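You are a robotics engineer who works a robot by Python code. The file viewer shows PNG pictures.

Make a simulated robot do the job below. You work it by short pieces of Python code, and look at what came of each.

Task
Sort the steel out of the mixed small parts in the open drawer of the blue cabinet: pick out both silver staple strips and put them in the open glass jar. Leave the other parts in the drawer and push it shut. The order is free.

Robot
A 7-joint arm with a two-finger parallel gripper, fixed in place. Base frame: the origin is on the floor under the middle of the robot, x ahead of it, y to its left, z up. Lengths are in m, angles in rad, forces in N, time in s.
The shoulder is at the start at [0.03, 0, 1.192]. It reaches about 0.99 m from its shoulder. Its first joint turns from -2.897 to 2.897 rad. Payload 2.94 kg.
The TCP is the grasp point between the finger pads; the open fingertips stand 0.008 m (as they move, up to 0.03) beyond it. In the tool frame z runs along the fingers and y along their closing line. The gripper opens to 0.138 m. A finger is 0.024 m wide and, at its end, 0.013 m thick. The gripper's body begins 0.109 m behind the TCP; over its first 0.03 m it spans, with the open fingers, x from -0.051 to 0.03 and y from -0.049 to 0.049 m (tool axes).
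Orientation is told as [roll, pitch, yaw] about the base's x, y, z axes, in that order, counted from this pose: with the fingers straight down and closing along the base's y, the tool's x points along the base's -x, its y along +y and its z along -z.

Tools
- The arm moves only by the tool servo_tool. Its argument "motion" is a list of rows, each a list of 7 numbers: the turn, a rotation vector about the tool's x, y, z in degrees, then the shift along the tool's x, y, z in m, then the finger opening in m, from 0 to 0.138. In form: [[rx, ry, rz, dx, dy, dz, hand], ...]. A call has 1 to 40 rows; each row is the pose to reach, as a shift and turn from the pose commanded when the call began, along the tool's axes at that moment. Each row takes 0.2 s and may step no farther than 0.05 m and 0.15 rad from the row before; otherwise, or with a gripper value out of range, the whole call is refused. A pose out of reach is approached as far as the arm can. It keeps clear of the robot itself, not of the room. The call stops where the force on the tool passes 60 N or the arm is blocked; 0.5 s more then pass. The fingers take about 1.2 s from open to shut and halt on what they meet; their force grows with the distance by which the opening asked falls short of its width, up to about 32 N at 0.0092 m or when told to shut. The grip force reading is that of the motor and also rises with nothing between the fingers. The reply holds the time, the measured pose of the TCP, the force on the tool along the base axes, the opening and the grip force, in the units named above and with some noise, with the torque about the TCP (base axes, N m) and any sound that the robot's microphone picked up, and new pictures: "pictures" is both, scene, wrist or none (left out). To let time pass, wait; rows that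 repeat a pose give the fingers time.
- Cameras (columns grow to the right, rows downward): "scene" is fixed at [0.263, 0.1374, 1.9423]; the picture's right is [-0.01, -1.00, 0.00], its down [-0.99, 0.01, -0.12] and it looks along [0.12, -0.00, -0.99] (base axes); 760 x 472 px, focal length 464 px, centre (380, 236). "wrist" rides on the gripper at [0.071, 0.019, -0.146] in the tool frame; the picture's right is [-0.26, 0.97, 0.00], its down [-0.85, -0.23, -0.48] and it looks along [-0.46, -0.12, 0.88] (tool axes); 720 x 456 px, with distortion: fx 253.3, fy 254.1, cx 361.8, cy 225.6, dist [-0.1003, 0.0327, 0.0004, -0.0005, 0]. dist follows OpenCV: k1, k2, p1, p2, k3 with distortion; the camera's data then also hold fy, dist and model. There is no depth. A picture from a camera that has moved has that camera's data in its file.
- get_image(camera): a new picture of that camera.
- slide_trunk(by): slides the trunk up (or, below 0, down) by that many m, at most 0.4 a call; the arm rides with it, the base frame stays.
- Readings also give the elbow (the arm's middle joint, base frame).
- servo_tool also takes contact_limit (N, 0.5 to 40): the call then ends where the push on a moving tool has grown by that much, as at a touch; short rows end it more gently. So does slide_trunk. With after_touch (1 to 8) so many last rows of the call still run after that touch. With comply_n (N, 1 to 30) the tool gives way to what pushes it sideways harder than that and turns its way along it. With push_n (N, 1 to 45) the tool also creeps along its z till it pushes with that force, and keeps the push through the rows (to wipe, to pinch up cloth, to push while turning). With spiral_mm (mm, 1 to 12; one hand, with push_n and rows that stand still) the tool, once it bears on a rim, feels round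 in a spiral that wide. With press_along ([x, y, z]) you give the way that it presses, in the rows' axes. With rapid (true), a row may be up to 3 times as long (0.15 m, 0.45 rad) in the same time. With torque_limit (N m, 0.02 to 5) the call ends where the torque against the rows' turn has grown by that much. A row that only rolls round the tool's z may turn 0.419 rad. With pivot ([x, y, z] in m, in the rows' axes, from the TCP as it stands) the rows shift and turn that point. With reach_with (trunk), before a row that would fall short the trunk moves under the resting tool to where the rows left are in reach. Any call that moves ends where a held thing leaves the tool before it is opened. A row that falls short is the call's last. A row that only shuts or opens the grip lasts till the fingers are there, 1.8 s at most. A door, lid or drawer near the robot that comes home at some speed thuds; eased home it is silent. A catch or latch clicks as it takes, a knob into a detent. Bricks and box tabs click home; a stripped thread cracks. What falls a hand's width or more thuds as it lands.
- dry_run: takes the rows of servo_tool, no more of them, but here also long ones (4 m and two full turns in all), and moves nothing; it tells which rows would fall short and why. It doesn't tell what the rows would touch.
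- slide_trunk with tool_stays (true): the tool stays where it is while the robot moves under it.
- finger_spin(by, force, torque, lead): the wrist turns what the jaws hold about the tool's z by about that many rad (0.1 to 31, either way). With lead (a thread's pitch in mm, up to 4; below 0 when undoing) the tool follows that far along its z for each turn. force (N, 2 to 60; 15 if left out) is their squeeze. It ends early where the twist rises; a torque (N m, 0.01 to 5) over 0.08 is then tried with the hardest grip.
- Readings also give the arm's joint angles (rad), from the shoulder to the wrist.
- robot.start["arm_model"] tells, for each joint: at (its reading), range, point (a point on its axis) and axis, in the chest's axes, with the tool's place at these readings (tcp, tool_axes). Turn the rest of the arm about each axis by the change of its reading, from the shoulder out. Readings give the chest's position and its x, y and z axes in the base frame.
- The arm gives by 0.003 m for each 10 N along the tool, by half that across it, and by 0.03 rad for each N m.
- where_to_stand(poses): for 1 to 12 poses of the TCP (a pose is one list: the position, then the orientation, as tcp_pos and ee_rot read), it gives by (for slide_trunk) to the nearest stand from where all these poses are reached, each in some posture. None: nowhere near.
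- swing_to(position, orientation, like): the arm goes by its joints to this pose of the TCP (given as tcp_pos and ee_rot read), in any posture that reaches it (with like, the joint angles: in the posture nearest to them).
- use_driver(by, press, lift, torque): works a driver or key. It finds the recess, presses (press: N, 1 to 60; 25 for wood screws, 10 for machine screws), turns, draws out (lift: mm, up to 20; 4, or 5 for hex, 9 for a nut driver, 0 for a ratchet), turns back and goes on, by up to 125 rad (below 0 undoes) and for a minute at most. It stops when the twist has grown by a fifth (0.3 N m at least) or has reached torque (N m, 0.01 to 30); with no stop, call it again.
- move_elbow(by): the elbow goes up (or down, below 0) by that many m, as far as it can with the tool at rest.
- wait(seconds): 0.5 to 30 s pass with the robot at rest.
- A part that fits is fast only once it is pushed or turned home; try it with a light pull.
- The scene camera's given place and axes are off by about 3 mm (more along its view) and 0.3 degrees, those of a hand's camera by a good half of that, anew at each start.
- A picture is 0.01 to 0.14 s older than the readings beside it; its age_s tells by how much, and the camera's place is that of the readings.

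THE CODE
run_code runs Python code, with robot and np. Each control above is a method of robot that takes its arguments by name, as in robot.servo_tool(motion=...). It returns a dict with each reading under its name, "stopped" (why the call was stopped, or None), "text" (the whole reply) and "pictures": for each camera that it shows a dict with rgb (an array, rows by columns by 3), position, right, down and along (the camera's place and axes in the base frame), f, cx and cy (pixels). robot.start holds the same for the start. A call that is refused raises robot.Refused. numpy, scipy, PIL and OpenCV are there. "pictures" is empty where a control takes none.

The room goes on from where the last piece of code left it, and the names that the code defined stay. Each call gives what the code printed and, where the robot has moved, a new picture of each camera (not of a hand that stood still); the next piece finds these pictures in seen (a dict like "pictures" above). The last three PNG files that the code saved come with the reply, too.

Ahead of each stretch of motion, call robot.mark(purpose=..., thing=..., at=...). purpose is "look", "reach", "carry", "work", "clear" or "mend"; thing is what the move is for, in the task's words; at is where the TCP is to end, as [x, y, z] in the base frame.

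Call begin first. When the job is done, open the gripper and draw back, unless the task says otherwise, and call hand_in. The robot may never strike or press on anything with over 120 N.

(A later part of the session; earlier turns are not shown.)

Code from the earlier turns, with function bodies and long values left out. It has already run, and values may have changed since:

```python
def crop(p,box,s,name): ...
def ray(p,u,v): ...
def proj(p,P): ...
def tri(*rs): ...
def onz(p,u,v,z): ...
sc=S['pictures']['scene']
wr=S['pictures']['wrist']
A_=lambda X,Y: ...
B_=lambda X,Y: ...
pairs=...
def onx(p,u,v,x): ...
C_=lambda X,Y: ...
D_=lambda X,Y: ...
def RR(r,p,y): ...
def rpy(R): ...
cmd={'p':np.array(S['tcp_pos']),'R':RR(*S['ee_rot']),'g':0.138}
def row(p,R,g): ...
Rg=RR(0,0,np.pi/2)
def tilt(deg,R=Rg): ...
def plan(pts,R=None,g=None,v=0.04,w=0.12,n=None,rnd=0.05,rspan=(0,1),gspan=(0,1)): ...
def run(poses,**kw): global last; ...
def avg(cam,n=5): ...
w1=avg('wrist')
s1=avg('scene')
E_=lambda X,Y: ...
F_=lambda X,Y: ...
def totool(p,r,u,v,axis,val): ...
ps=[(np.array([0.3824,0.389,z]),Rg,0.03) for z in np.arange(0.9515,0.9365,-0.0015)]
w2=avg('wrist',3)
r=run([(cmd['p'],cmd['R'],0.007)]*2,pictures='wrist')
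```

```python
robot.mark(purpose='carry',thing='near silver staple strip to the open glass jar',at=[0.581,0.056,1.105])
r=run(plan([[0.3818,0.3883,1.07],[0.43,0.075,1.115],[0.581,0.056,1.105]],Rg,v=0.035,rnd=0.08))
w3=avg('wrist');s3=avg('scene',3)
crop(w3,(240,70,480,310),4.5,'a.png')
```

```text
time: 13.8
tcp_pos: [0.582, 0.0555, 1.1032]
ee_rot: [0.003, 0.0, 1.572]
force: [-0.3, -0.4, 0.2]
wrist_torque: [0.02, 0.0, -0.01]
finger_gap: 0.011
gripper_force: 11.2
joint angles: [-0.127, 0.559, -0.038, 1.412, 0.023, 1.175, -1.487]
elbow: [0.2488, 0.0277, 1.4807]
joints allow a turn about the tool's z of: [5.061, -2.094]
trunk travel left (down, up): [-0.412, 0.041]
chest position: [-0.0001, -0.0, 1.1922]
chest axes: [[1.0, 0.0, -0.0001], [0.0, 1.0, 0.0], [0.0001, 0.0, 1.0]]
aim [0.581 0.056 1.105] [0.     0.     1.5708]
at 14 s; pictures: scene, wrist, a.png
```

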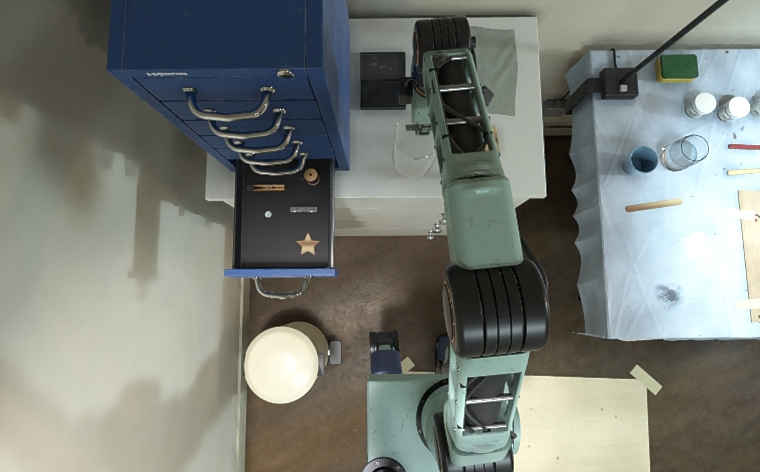

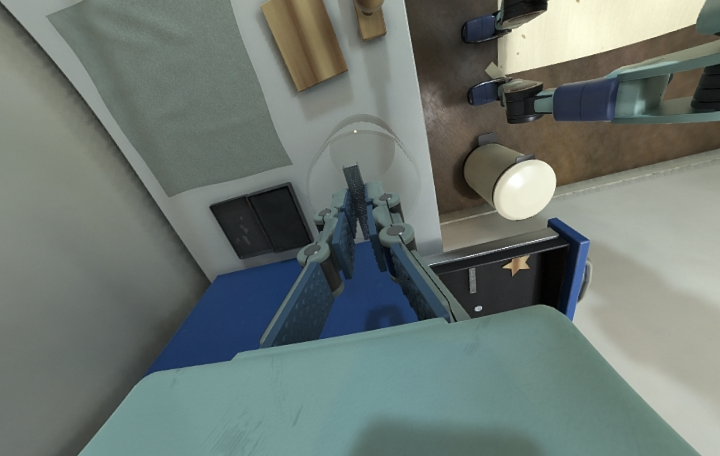

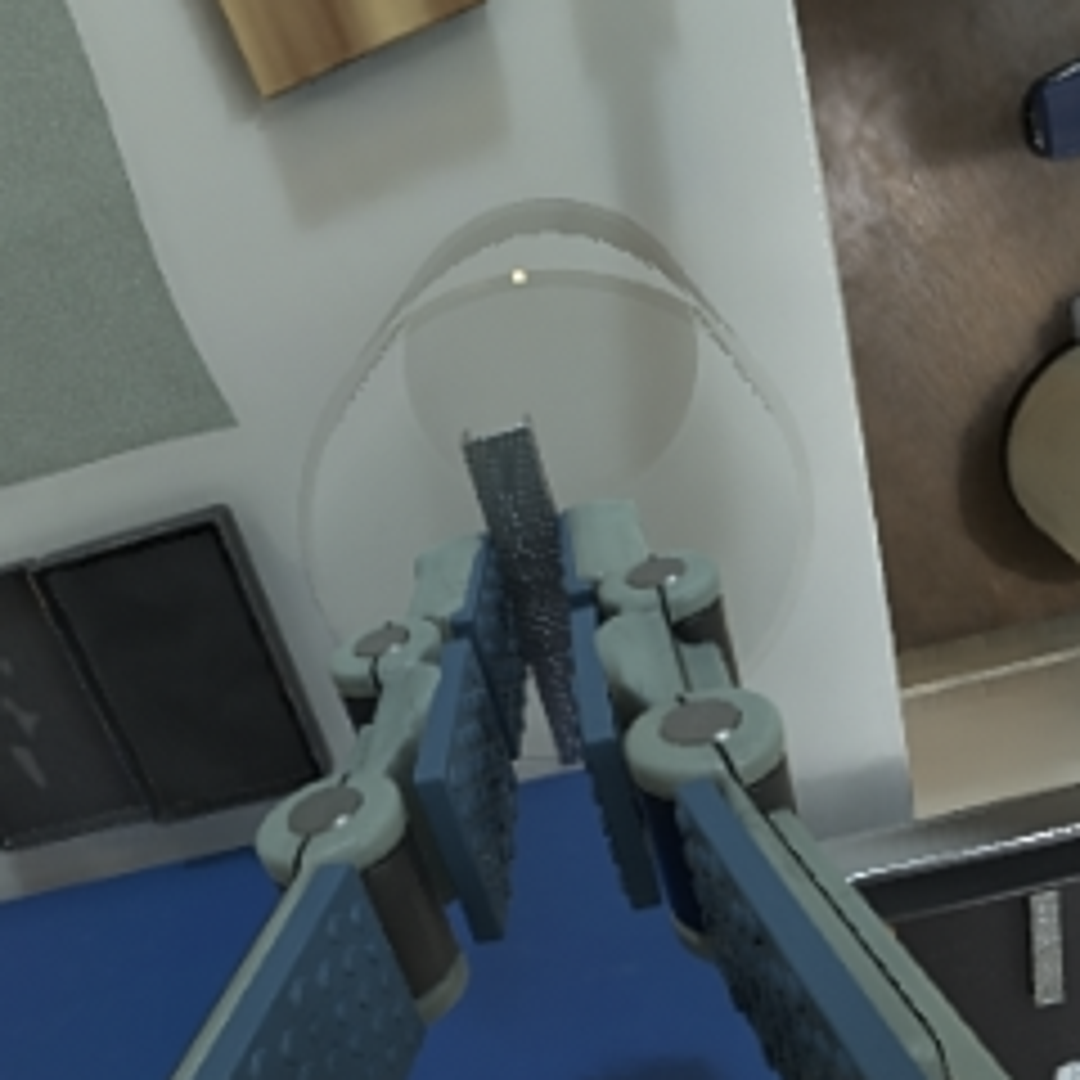

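```python
from scipy.optimize import least_squares
G_=lambda X,Y:(240+X/4.5-0.5,70+Y/4.5-0.5)
rimw=[G_(*q) for q in [(299,520),(308,590),(335,655),(312,450),(450,288),(555,268),(640,280),(795,435),(815,510),(803,600),(760,675)]]
rims=[np.array(C_(*q))-0.5 for q in [(330,260),(345,203),(390,150),(560,152),(600,200),(618,260),(600,330),(520,402),(460,412),(400,388),(350,335)]]
def res(x):
    return [np.linalg.norm(onz(w3,*q,x[2])[:2]-x[:2])-x[3] for q in rimw]+[np.linalg.norm(onz(sc,*q,x[2])[:2]-x[:2])-x[3] for q in rims]
f=least_squares(res,[0.58,0.056,1.04,0.048]);print(f.x,f.fun)
botw=[G_(*q) for q in [(555,197),(480,216),(630,220),(403,350),(420,420),(450,460),(698,350),(680,425),(630,480)]]
for z in (0.876,0.885):
    f2=least_squares(lambda x:[np.linalg.norm(onz(w3,*q,z)[:2]-x[:2])-x[2] for q in botw],[0.58,0.056,0.048]);print(z,f2.x)
print('inner',np.linalg.norm(onz(w3,*G_(555,285),f.x[2])[:2]-f.x[:2]),np.linalg.norm(onz(w3,*G_(313,520),f.x[2])[:2]-f.x[:2]))
print('cloth',tri(ray(sc,*(np.array(C_(457,152))-.5)),ray(wr,*(np.array(D_(624,422))-.5)),ray(w3,*G_(238,426))))
for q in [G_(783,740),G_(257,845),(469,319),(259,345)]:
    print(q,totool(w3,r,*q,0,0.012),totool(w3,r,*q,0,0.015))
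crop(w3,(220,200,500,380),4,'a.png')
crop(s3,(370,60,500,190),7,'b.png')
```

```text
[0.5812 0.0583 1.0448 0.0488] [ 0.0002  0.0008  0.0019 -0.0005  0.0004 -0.     -0.     -0.0016 -0.0005
  0.0003  0.0009 -0.001  -0.0012 -0.0005  0.0001 -0.0006 -0.0004 -0.001
  0.0009  0.0022  0.0004 -0.0009]
0.876 [0.582  0.0582 0.048 ]
0.885 [0.5816 0.0565 0.0469]
inner 0.04595156914175482 0.046366943519655666
cloth (array([0.6854, 0.0499, 0.8798]), [0.000795402191693572, 0.001950266645020466, 0.0020253889271674972])
(413.5, 233.94444444444446) [ 0.012   0.0257 -0.0524] [ 0.015   0.0253 -0.0572]
(296.6111111111111, 257.27777777777777) [ 0.012  -0.0283 -0.0496] [ 0.015  -0.0259 -0.0545]
(469, 319) [ 0.012   0.0322 -0.0997] [ 0.015   0.0315 -0.102 ]
(259, 345) [ 0.012  -0.0301 -0.0957] [ 0.015  -0.0276 -0.0983]
at 14 s; pictures: a.png, b.png
```

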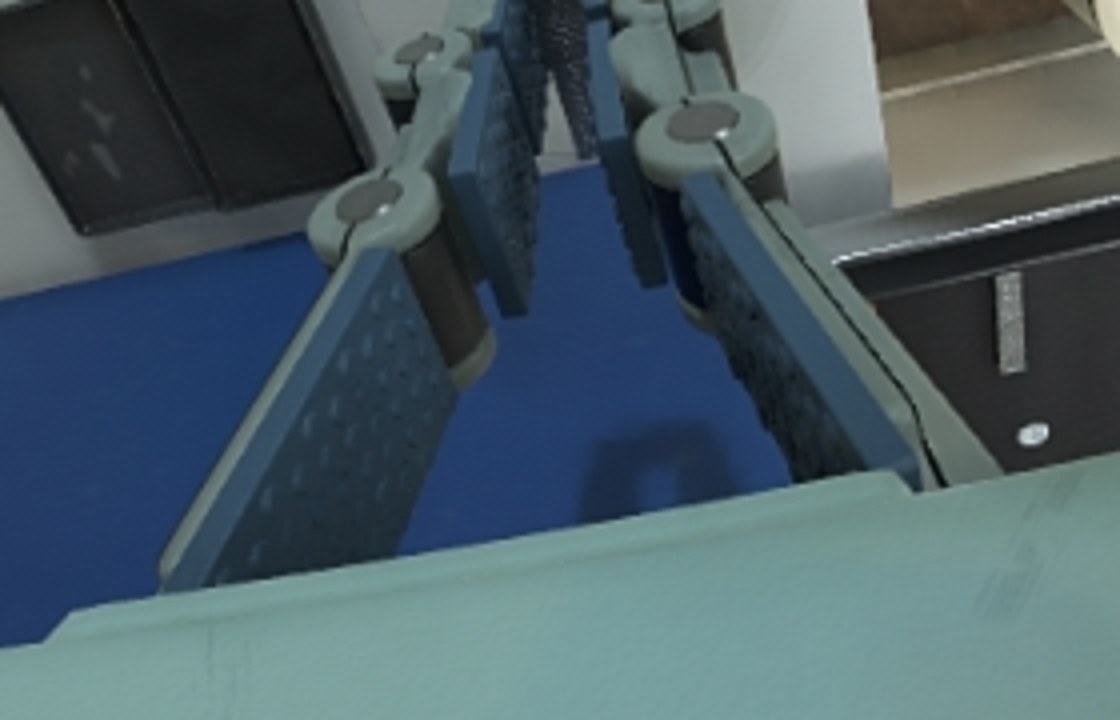

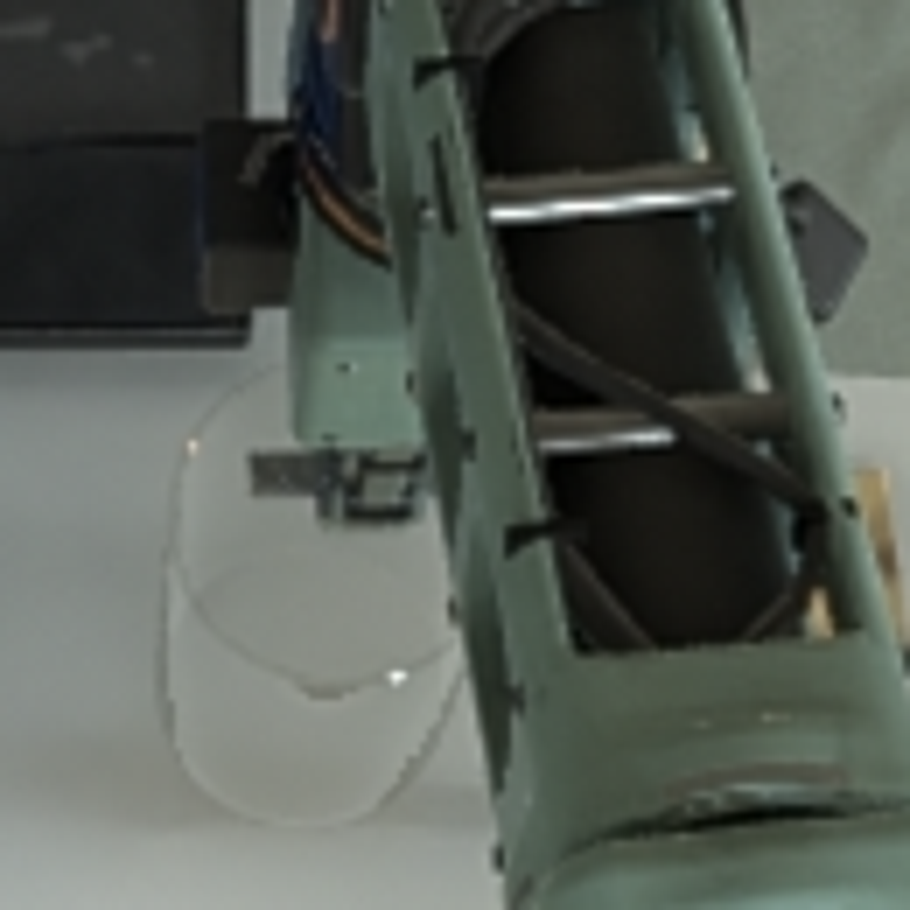

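```python
J=np.array([0.581,0.0582])
robot.mark(purpose='carry',thing='near silver staple strip into the open glass jar',at=[*J,0.949])
r=run(plan([[*J,1.085],[*J,0.968]],Rg,v=0.02,rnd=0.01))
r=run(plan([[*J,0.949]],Rg,v=0.005),contact_limit=2.5)
```

```text
time: 16.3
tcp_pos: [0.5818, 0.0589, 0.9667]
ee_rot: [0.001, 0.0, 1.572]
force: [0.5, 0.0, -0.7]
wrist_torque: [0.03, 0.03, -0.02]
finger_gap: 0.011
gripper_force: 10.7
joint angles: [-0.117, 0.73, -0.019, 1.541, 0.016, 0.873, -1.478]
elbow: [0.2952, 0.0293, 1.4384]
joints allow a turn about the tool's z of: [5.236, -2.269]
trunk travel left (down, up): [-0.412, 0.041]
chest position: [-0.0001, -0.0, 1.1922]
chest axes: [[1.0, 0.0, -0.0001], [0.0, 1.0, 0.0], [0.0001, 0.0, 1.0]]
aim [0.581  0.0582 0.968 ] [0.     0.     1.5708]
time: 17.8
tcp_pos: [0.5815, 0.0589, 0.9477]
ee_rot: [0.001, 0.0, 1.572]
force: [-0.6, 0.6, -0.6]
wrist_torque: [0.04, 0.03, 0.02]
finger_gap: 0.011
gripper_force: 11.2
joint angles: [-0.117, 0.761, -0.016, 1.546, 0.016, 0.836, -1.477]
elbow: [0.3001, 0.0303, 1.4291]
joints allow a turn about the tool's z of: [5.236, -2.269]
trunk travel left (down, up): [-0.412, 0.041]
chest position: [-0.0002, -0.0, 1.1922]
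chest axes: [[1.0, 0.0, 0.0], [0.0, 1.0, 0.0], [0.0, 0.0, 1.0]]
aim [0.581  0.0582 0.949 ] [0.     0.     1.5708]
at 18 s; pictures: scene, wrist
```

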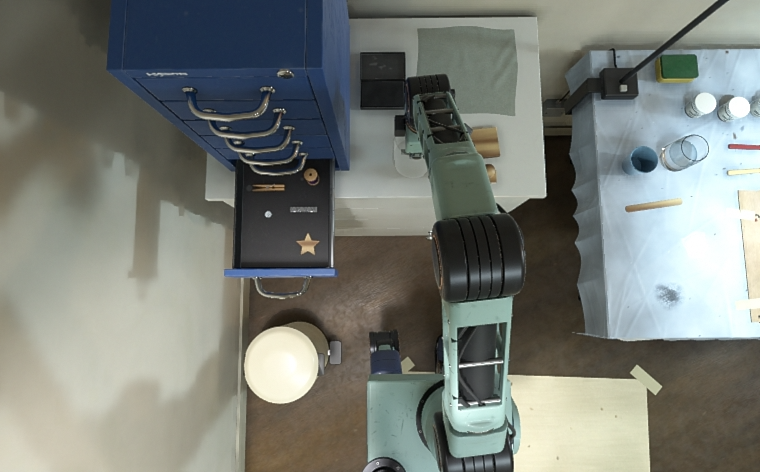

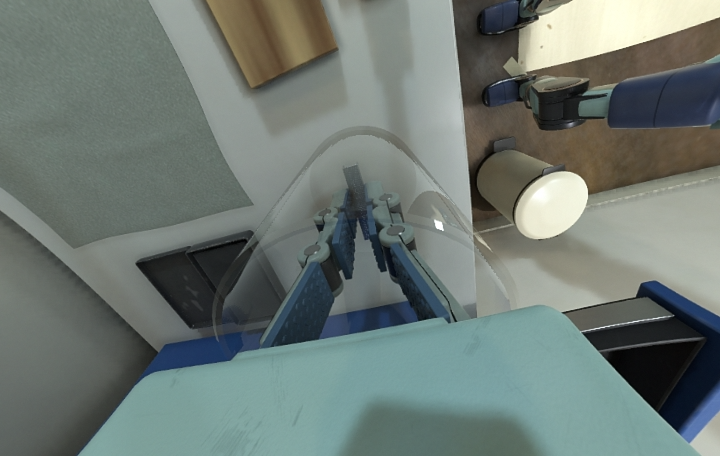

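```python
robot.mark(purpose='clear',thing='near silver staple strip in the glass jar',at=[*J,0.949])
r=run([(cmd['p'],cmd['R'],0.022)]*2,pictures='wrist')
crop(r['pictures']['wrist'],(270,110,450,290),5,'a.png')
# second strip and handles, from pictures already taken
crop(w2,(170,50,290,180),8,'b.png')
crop(w1,(0,100,240,456),3,'c.png')
```

```text
time: 18.6
tcp_pos: [0.5816, 0.0589, 0.9477]
ee_rot: [0.001, 0.0, 1.572]
force: [0.2, -0.2, 0.3]
mean force: [-0.08, 0.01, 0.12]
wrist_torque: [0.02, 0.0, -0.02]
finger_gap: 0.0224
gripper_force: 0.1
joint angles: [-0.117, 0.761, -0.016, 1.545, 0.016, 0.836, -1.477]
elbow: [0.3001, 0.0303, 1.4291]
joints allow a turn about the tool's z of: [5.236, -2.269]
trunk travel left (down, up): [-0.412, 0.041]
chest position: [-0.0002, -0.0, 1.1922]
chest axes: [[1.0, 0.0, 0.0], [0.0, 1.0, 0.0], [0.0, 0.0, 1.0]]
aim [0.581  0.0582 0.949 ] [0.     0.     1.5708]
at 19 s; pictures: scene, wrist, a.png, b.png, c.png
```

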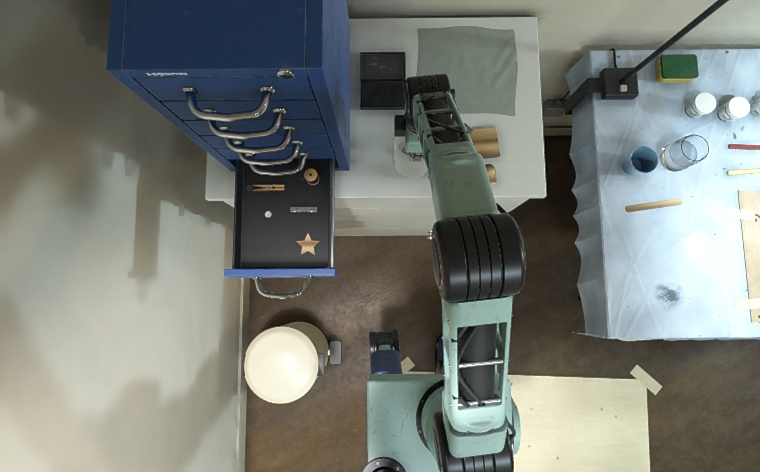

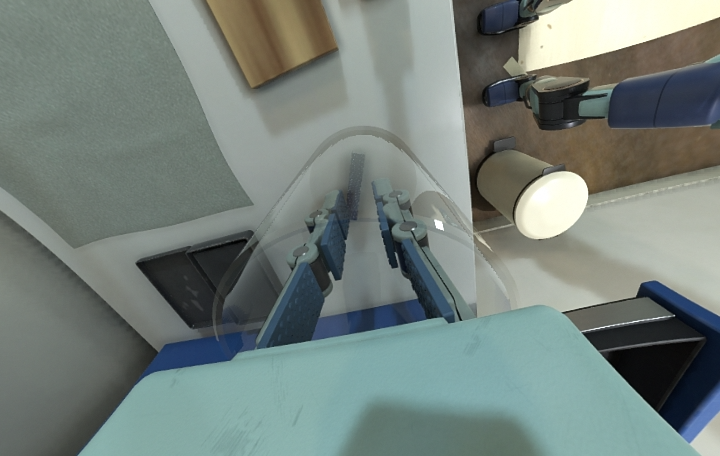

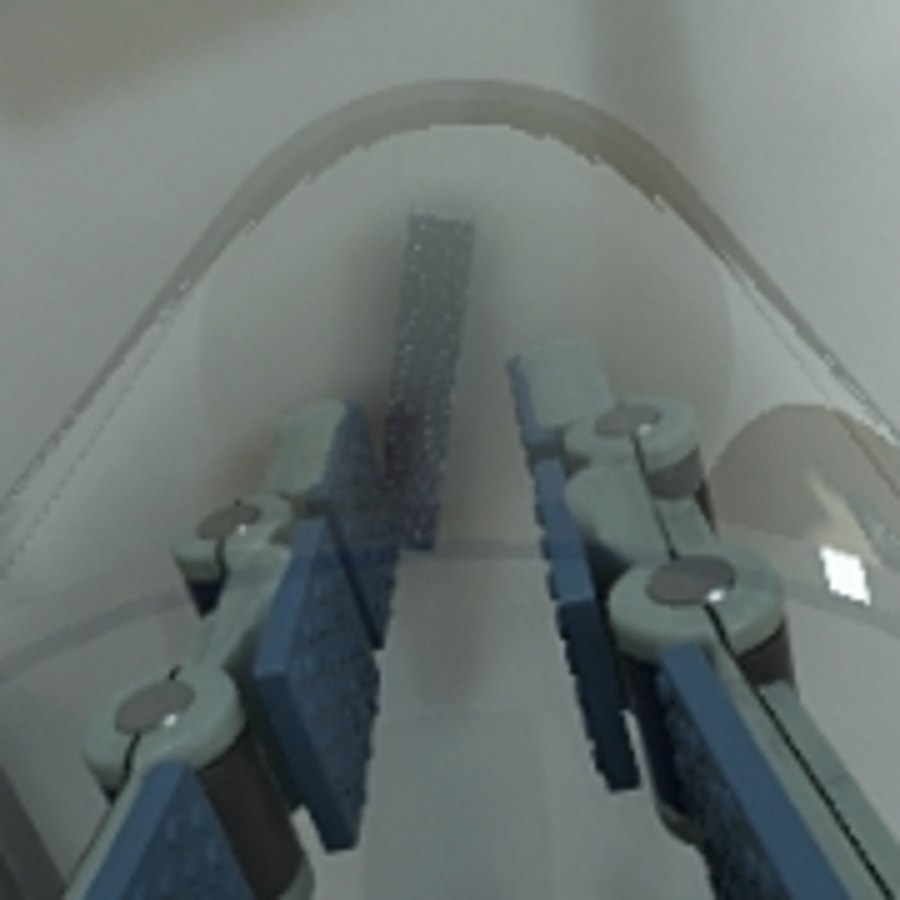

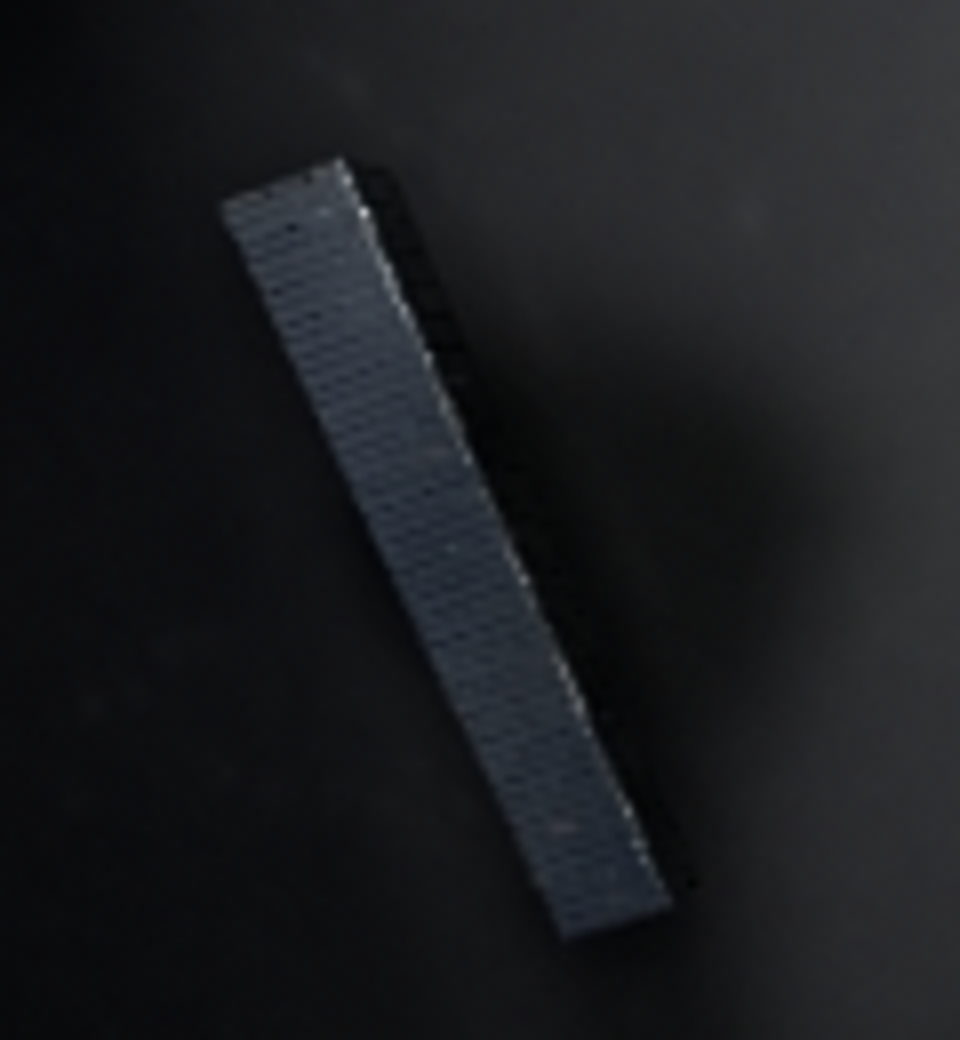

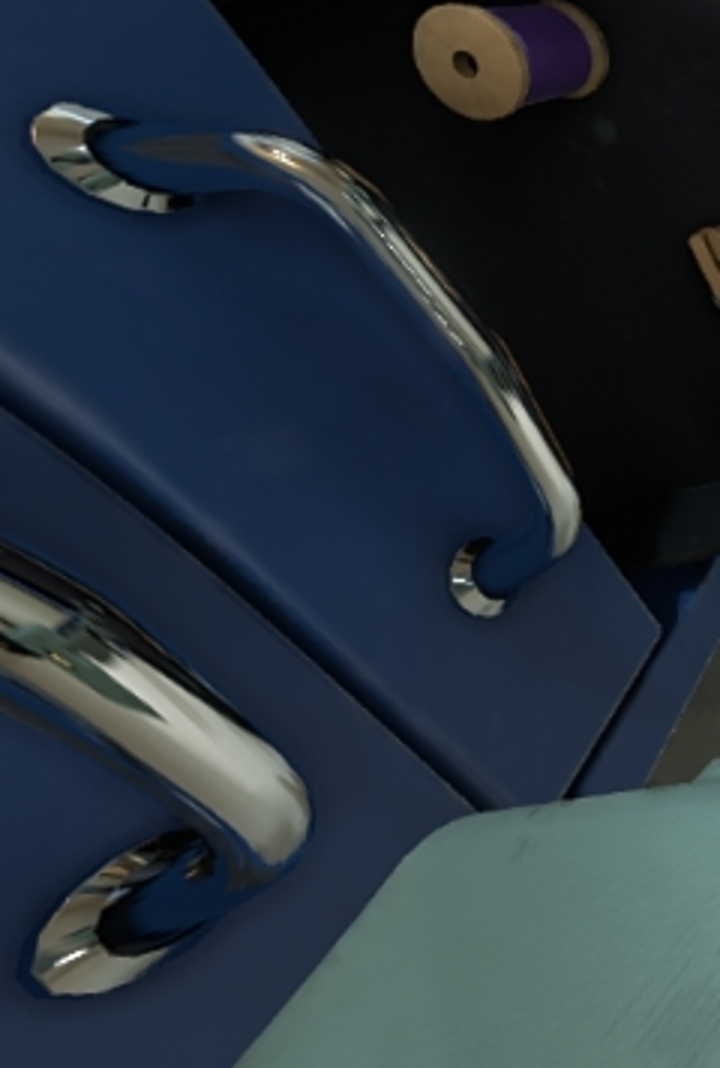

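```python
H_=lambda X,Y:(170+X/8-.5,50+Y/8-.5)
c2=[(219,203),(342,157),(672,904),(563,940)];c1=[(134,309),(207,282),(369,700),(305,723)]
for a,b in zip(c2,c1): print(tri(ray(w2,*H_(*a)),ray(w1,*(np.array(E_(*b))-.5))))
for z in (0.918,0.920,0.922):
    Q=np.array([onz(w2,*H_(*q),z) for q in c2]);print(z,Q.mean(0),Q[0]-Q[1],Q[2]-Q[1], onx(w2,*H_(392,170),Q[1][0]))
print('handle front',[onz(w1,X/3,100+Y/3,1.018) for X,Y in [(350,165),(430,255),(500,335),(560,445)]], onz(sc,*A_(400,274),1.018))
print('wrist',[onz(s1,u,v,1.281) for u,v in [(203,180),(224,184),(176,213)]])
print('body',[onz(s1,*A_(225,384),z) for z in (1.12,1.15,1.18)],onz(s1,*A_(288,428),1.118))
crop(s1,(160,160,300,270),7,'a.png')
```

```text
(array([0.4558, 0.2805, 0.9248]), [0.0002799417074391125, 0.0002799417074390212])
(array([0.4438, 0.281 , 0.9276]), [9.271111062480738e-05, 9.271111062470682e-05])
(array([0.4449, 0.3388, 0.9252]), [0.000264561569617584, 0.00026456156961752434])
(array([0.456 , 0.3392, 0.9241]), [0.0003833761454544031, 0.00038337614545458885])
0.918 [0.454  0.3091 0.918 ] [ 0.011  -0.0001  0.    ] [0.     0.0606 0.    ] [0.4485 0.2793 0.9109]
0.92 [0.4529 0.3092 0.92  ] [ 0.0109 -0.0001  0.    ] [0.     0.0599 0.    ] [0.4475 0.2797 0.913 ]
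0.922 [0.4519 0.3093 0.922 ] [ 0.0107 -0.0001  0.    ] [0.     0.0592 0.    ] [0.4465 0.2801 0.9151]
handle front [array([0.5055, 0.3072, 1.018 ]), array([0.5019, 0.3268, 1.018 ]), array([0.4983, 0.346 , 1.018 ]), array([0.5014, 0.3733, 1.018 ])] [0.5038 0.3464 1.018 ]
wrist [array([0.4296, 0.3941, 1.281 ]), array([0.4234, 0.3633, 1.281 ]), array([0.3811, 0.4312, 1.281 ])]
body [array([0.4437, 0.3753, 1.12  ]), array([0.4371, 0.3666, 1.15  ]), array([0.4305, 0.3579, 1.18  ])] [0.4305 0.3565 1.118 ]
at 19 s; pictures: a.png
```

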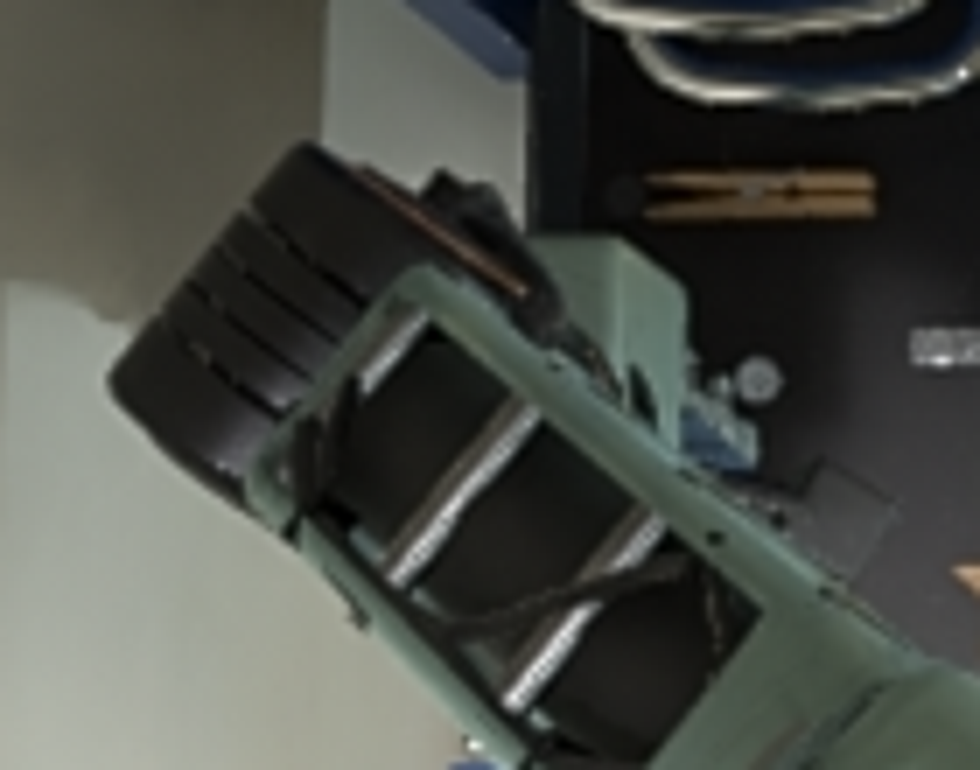

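```python
Rt=tilt(6); zt=Rt[:,2]
tip=np.array([0.4518,0.309,0.918]); G2=tip-0.03*zt
robot.mark(purpose='reach',thing='second silver staple strip',at=list(G2))
ps=plan([[*J,1.13],[0.43,0.085,1.12],[0.43,0.309,1.07],G2-0.03*zt],Rt,0.022,v=0.035,rnd=0.055,rspan=(0.3,0.7))
print(len(ps))
r=run(ps)
w4=avg('wrist');crop(w4,(290,130,440,280),7,'a.png')
```

```text
23
time: 23.6
tcp_pos: [0.4457, 0.3087, 0.9778]
ee_rot: [-0.101, -0.002, 1.571]
force: [-0.4, 0.9, -0.2]
wrist_torque: [-0.02, -0.02, -0.02]
finger_gap: 0.0224
gripper_force: 0.0
joint angles: [-0.602, 0.583, 0.087, 1.784, -0.171, 0.702, -0.77]
elbow: [0.2158, 0.1325, 1.4746]
joints allow a turn about the tool's z of: [4.712, -2.967]
trunk travel left (down, up): [-0.412, 0.041]
chest position: [-0.0001, -0.0, 1.1917]
chest axes: [[1.0, 0.0, -0.0001], [0.0, 1.0, 0.0], [0.0001, 0.0, 1.0]]
aim [0.4455 0.309  0.9777] [-0.1047  0.      1.5708]
at 24 s; pictures: scene, wrist, a.png
```

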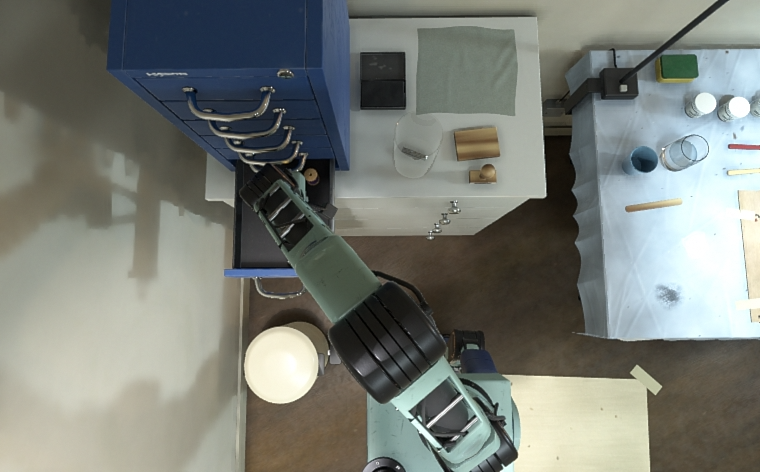

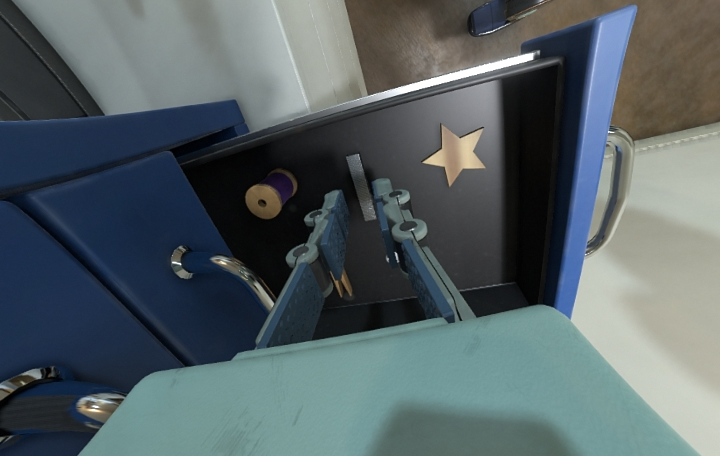

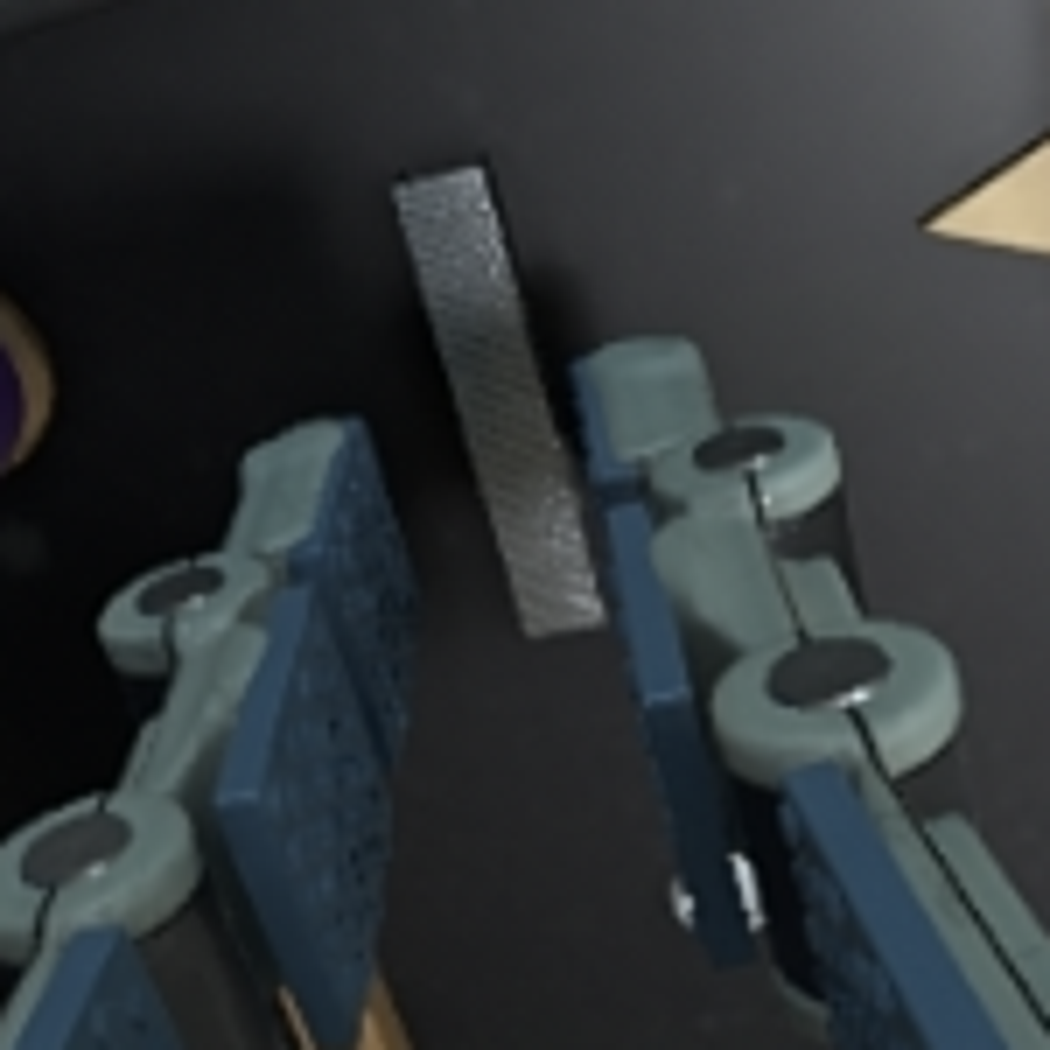

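```python
I_=lambda X,Y:(290+X/7-.5,130+Y/7-.5)
c4=[(391,187),(482,165),(606,625),(527,640)]
T=[]
for a,b,c in zip(c2,c1,c4):
    t=tri(ray(w2,*H_(*a)),ray(w1,*(np.array(E_(*b))-.5)),ray(w4,*I_(*c)));T.append(t[0]);print(t)
print(np.mean(T,0))
c=np.mean([onz(w4,*I_(*q),0.9215) for q in c4],0);print(c, RR(*r['ee_rot']).T@(c-np.array(r['tcp_pos'])))
print(totool(w4,r,*I_(360,418),2,0.03),totool(w4,r,*I_(570,365),2,0.03))
```

```text
(array([0.458 , 0.2797, 0.9205]), [0.00041913262089954484, 0.00049956326437332, 0.0003164460181385336])
(array([0.447 , 0.2798, 0.9205]), [0.000401901173006233, 0.0007200540679153758, 0.0005233257716081327])
(array([0.4472, 0.3395, 0.9206]), [0.0003660374377185127, 0.0007213682464059945, 0.0008008510446141199])
(array([0.458 , 0.3397, 0.9205]), [0.00042694151470617483, 0.0005913338827528421, 0.00044084043954627244])
[0.4525 0.3097 0.9205]
[0.4529 0.3095 0.9215] [-0.0007 -0.0014  0.0567]
[ 0.0128 -0.0134  0.03  ] [0.0126 0.0091 0.03  ]
at 24 s; pictures: none, as the robot has not moved
```

```python
G2=G2+[0.0003,0.0003,0]
robot.mark(purpose='reach',thing='second silver staple strip',at=list(G2))
ds=[-0.026,-0.021,-0.016,-0.011,-0.007,-0.004,-0.0025,-0.001,0,0.001,0.002,0.003,0.004,0.005]
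ps=[(G2+d*zt,Rt,0.022) for d in ds]
ps.append((ps[-1][0]-0.0007*zt,Rt,0.022))
r=run(ps,contact_limit=2.5,after_touch=1,pictures='wrist')
cmd.update(p=np.array(r['tcp_pos']),R=RR(*r['ee_rot']))
crop(r['pictures']['wrist'],(290,130,440,280),6,'a.png')
```

```text
time: 26.8
tcp_pos: [0.4493, 0.3087, 0.9466]
ee_rot: [-0.101, -0.002, 1.571]
force: [-0.3, -0.7, 1.2]
wrist_torque: [-0.04, -0.03, 0.03]
finger_gap: 0.0224
gripper_force: 0.0
joint angles: [-0.606, 0.646, 0.08, 1.785, -0.183, 0.639, -0.757]
elbow: [0.2309, 0.1424, 1.4566]
joints allow a turn about the tool's z of: [4.712, -2.967]
a touch in row 13; it went on from row 15
trunk travel left (down, up): [-0.412, 0.041]
chest position: [-0.0002, -0.0, 1.1917]
chest axes: [[1.0, 0.0, 0.0], [0.0, 1.0, 0.0], [0.0, 0.0, 1.0]]
aim [0.4494 0.3093 0.9436] [-0.1047  0.      1.5708]
at 27 s; pictures: scene, wrist, a.png
```

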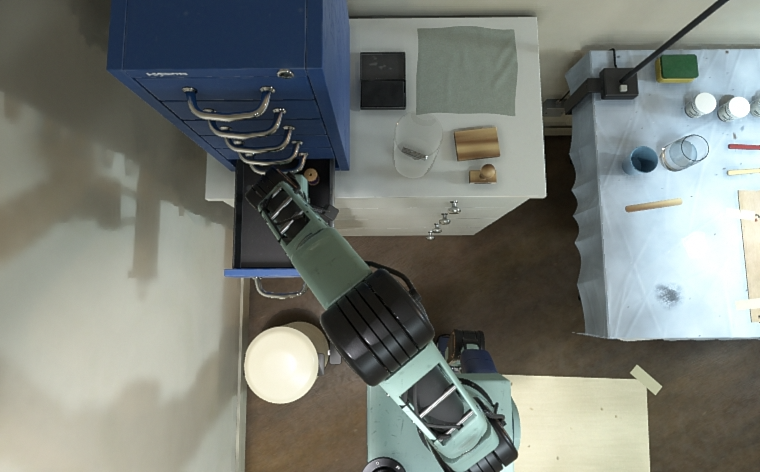

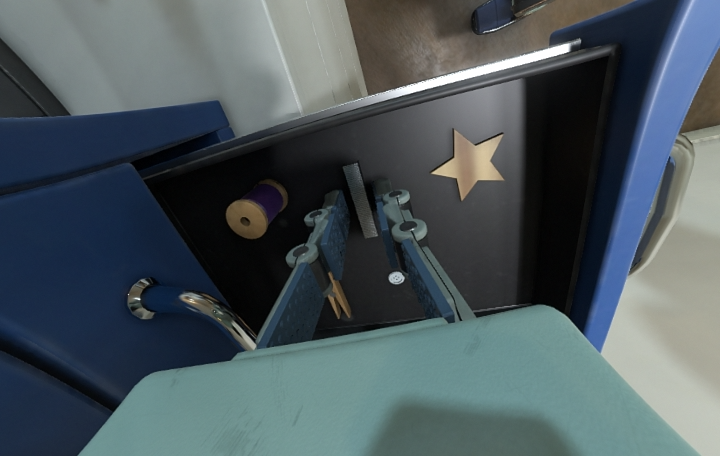

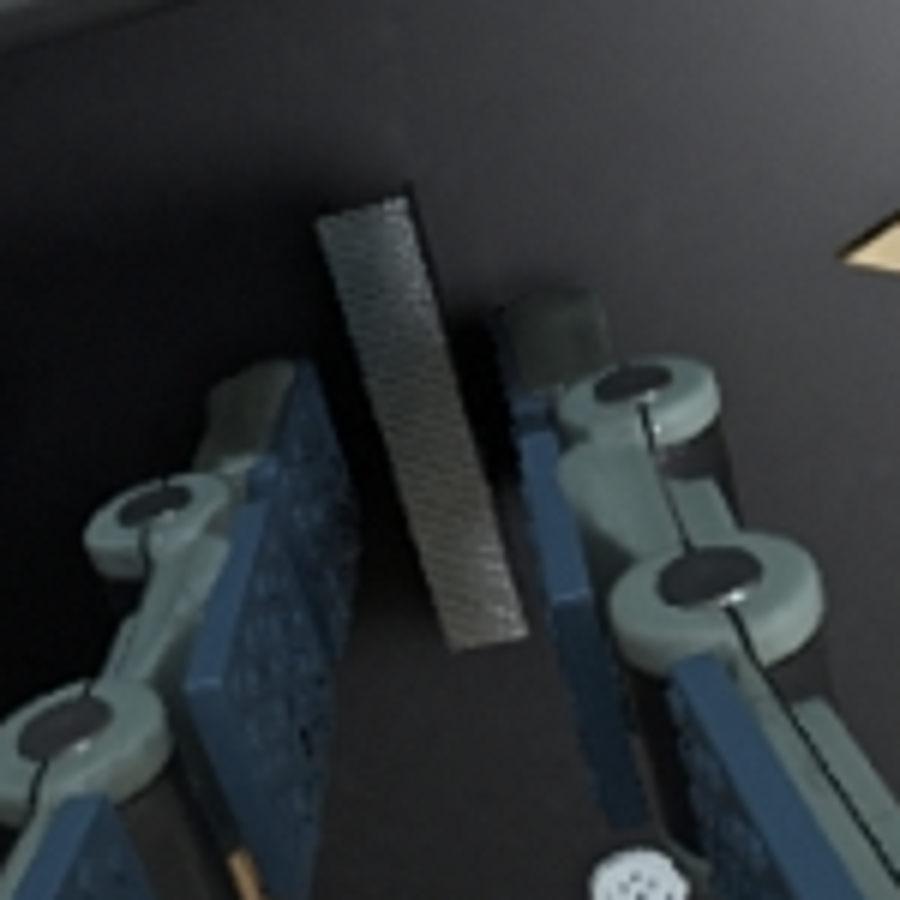

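```python
r=run([(cmd['p'],cmd['R'],0.007)]*2,pictures='wrist')
crop(r['pictures']['wrist'],(270,140,450,290),6,'a.png')
```

```text
time: 27.6
tcp_pos: [0.4485, 0.3084, 0.9477]
ee_rot: [-0.101, -0.002, 1.571]
force: [-0.9, 0.4, -0.3]
mean force: [0.08, -0.02, -0.01]
wrist_torque: [-0.01, -0.01, 0.01]
finger_gap: 0.0114
gripper_force: 11.9
joint angles: [-0.606, 0.642, 0.08, 1.785, -0.183, 0.641, -0.757]
elbow: [0.2275, 0.1413, 1.4586]
joints allow a turn about the tool's z of: [4.712, -2.967]
trunk travel left (down, up): [-0.412, 0.041]
chest position: [-0.0002, -0.0, 1.1917]
chest axes: [[1.0, 0.0, 0.0], [0.0, 1.0, 0.0], [0.0, 0.0, 1.0]]
aim [0.4493 0.3087 0.9466] [-0.101 -0.002  1.571]
at 28 s; pictures: scene, wrist, a.png
```

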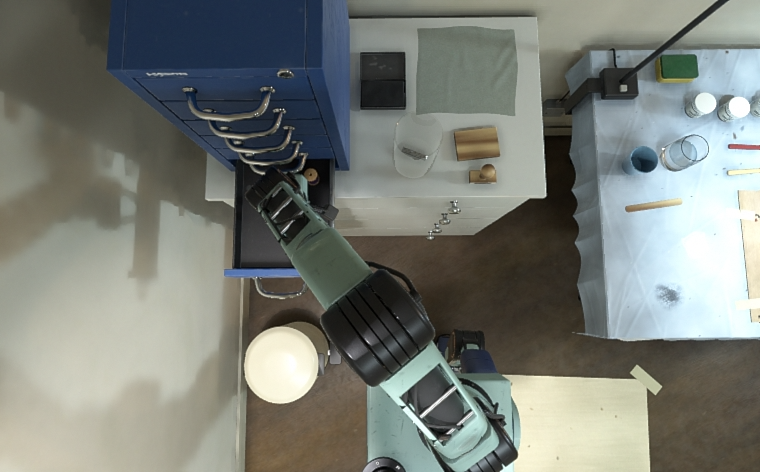

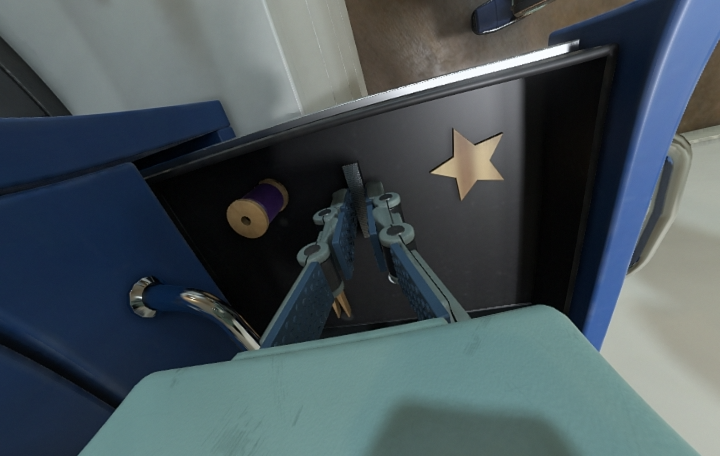

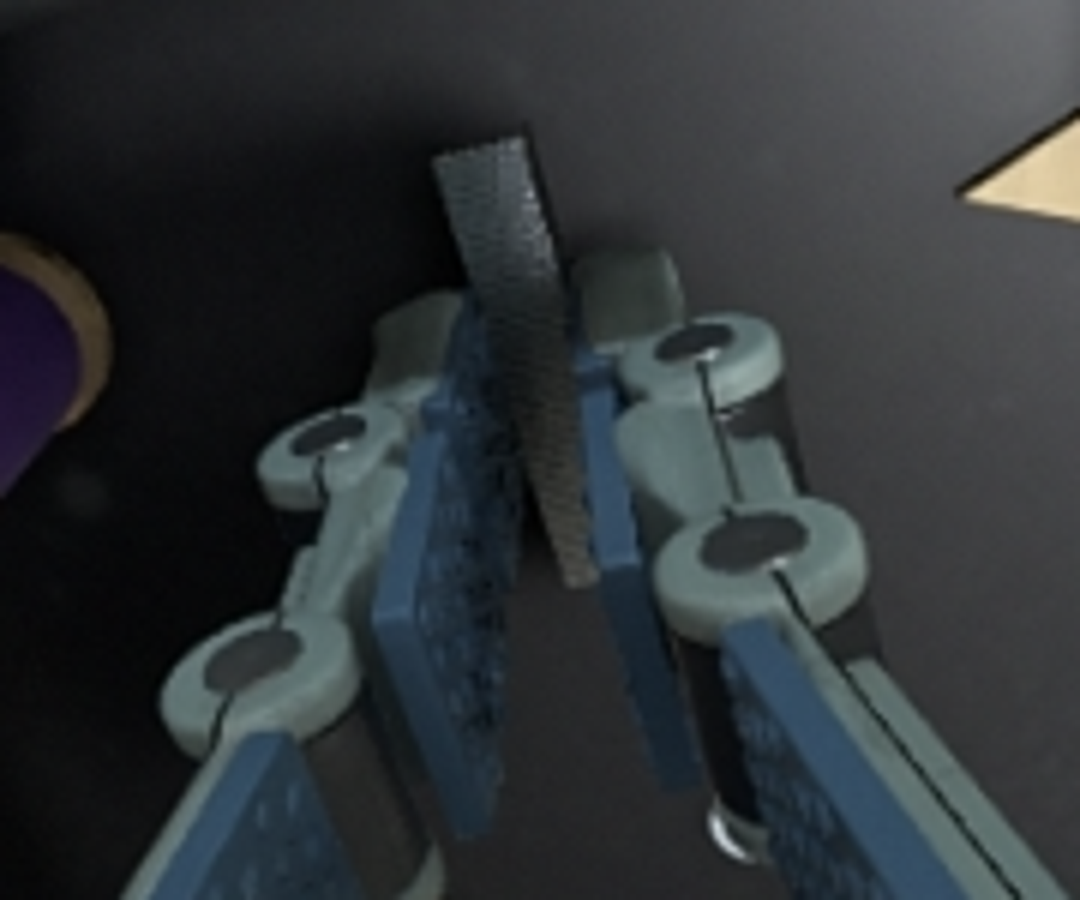

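```python
cmd.update(p=np.array(r['tcp_pos']))
robot.mark(purpose='carry',thing='second silver staple strip to the open glass jar',at=[*J,1.10])
ps=plan([cmd['p']-0.125*zt,[0.44,0.075,1.12],[*J,1.10]],Rg,v=0.03,rnd=0.06,rspan=(0.4,0.9))
r=run(ps)
crop(r['pictures']['wrist'],(240,70,480,310),4.5,'a.png')
```

```text
time: 32.2
tcp_pos: [0.5815, 0.0591, 1.0993]
ee_rot: [0.001, -0.002, 1.574]
force: [0.0, 0.1, 0.1]
wrist_torque: [0.01, 0.0, 0.02]
finger_gap: 0.0114
gripper_force: 11.6
joint angles: [-0.12, 0.56, -0.023, 1.419, 0.016, 1.162, -1.477]
elbow: [0.2494, 0.0265, 1.48]
joints allow a turn about the tool's z of: [5.061, -2.094]
trunk travel left (down, up): [-0.412, 0.041]
chest position: [0.0, 0.0001, 1.192]
chest axes: [[1.0, 0.0, 0.0], [0.0, 1.0, 0.0], [0.0, 0.0, 1.0]]
aim [0.581  0.0582 1.1   ] [0.     0.     1.5708]
Traceback (most recent call last):
  File "code18", line 6, in <module>
    crop(r['pictures']['wrist'],(240,70,480,310),4.5,'a.png')
         ~~~~~~~~~~~~~^^^^^^^^^
KeyError: 'wrist'
at 32 s; pictures: scene, wrist
```

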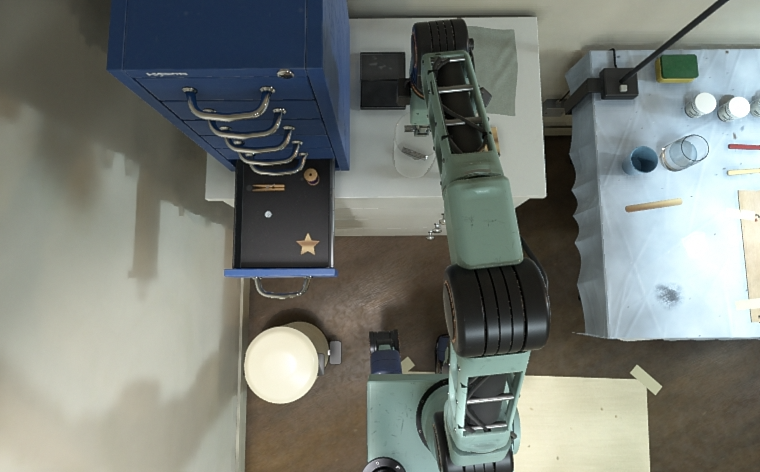

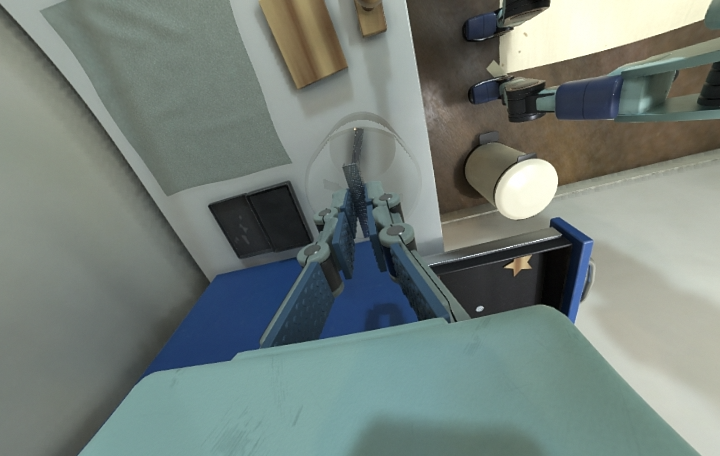

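```python
robot.mark(purpose='carry',thing='second silver staple strip into the open glass jar',at=[*J,0.949])
r=run(plan([[*J,0.949]],Rg,v=0.018))
if not r['stopped']:
    robot.mark(purpose='clear',thing='second silver staple strip in the glass jar',at=[*J,0.949])
    r=run([(cmd['p'],cmd['R'],0.022)]*2,pictures='wrist')
    crop(r['pictures']['wrist'],(270,110,450,290),5,'a.png')
```

```text
time: 35.0
tcp_pos: [0.5822, 0.0598, 0.949]
ee_rot: [-0.001, -0.002, 1.574]
force: [-0.3, 0.7, -0.6]
wrist_torque: [0.0, 0.01, 0.02]
finger_gap: 0.0114
gripper_force: 11.8
joint angles: [-0.108, 0.757, -0.003, 1.546, 0.005, 0.834, -1.47]
elbow: [0.3008, 0.0269, 1.4297]
joints allow a turn about the tool's z of: [5.236, -2.269]
trunk travel left (down, up): [-0.412, 0.041]
chest position: [0.0, 0.0001, 1.192]
chest axes: [[1.0, 0.0, 0.0], [0.0, 1.0, -0.0001], [0.0, 0.0001, 1.0]]
aim [0.581  0.0582 0.949 ] [0.     0.     1.5708]
time: 35.8
tcp_pos: [0.5821, 0.0599, 0.9489]
ee_rot: [-0.001, -0.002, 1.574]
force: [-0.1, -0.3, -1.2]
mean force: [-0.18, -0.1, -0.27]
wrist_torque: [0.02, 0.0, -0.01]
finger_gap: 0.0214
gripper_force: 0.1
joint angles: [-0.11, 0.757, -0.003, 1.546, 0.005, 0.834, -1.47]
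elbow: [0.2997, 0.0306, 1.4271]
joints allow a turn about the tool's z of: [5.236, -2.269]
trunk travel left (down, up): [-0.412, 0.041]
chest position: [0.0, 0.0001, 1.192]
chest axes: [[1.0, 0.0, 0.0], [0.0, 1.0, 0.0], [0.0, 0.0, 1.0]]
aim [0.581  0.0582 0.949 ] [0.     0.     1.5708]
at 36 s; pictures: scene, wrist, a.png
```

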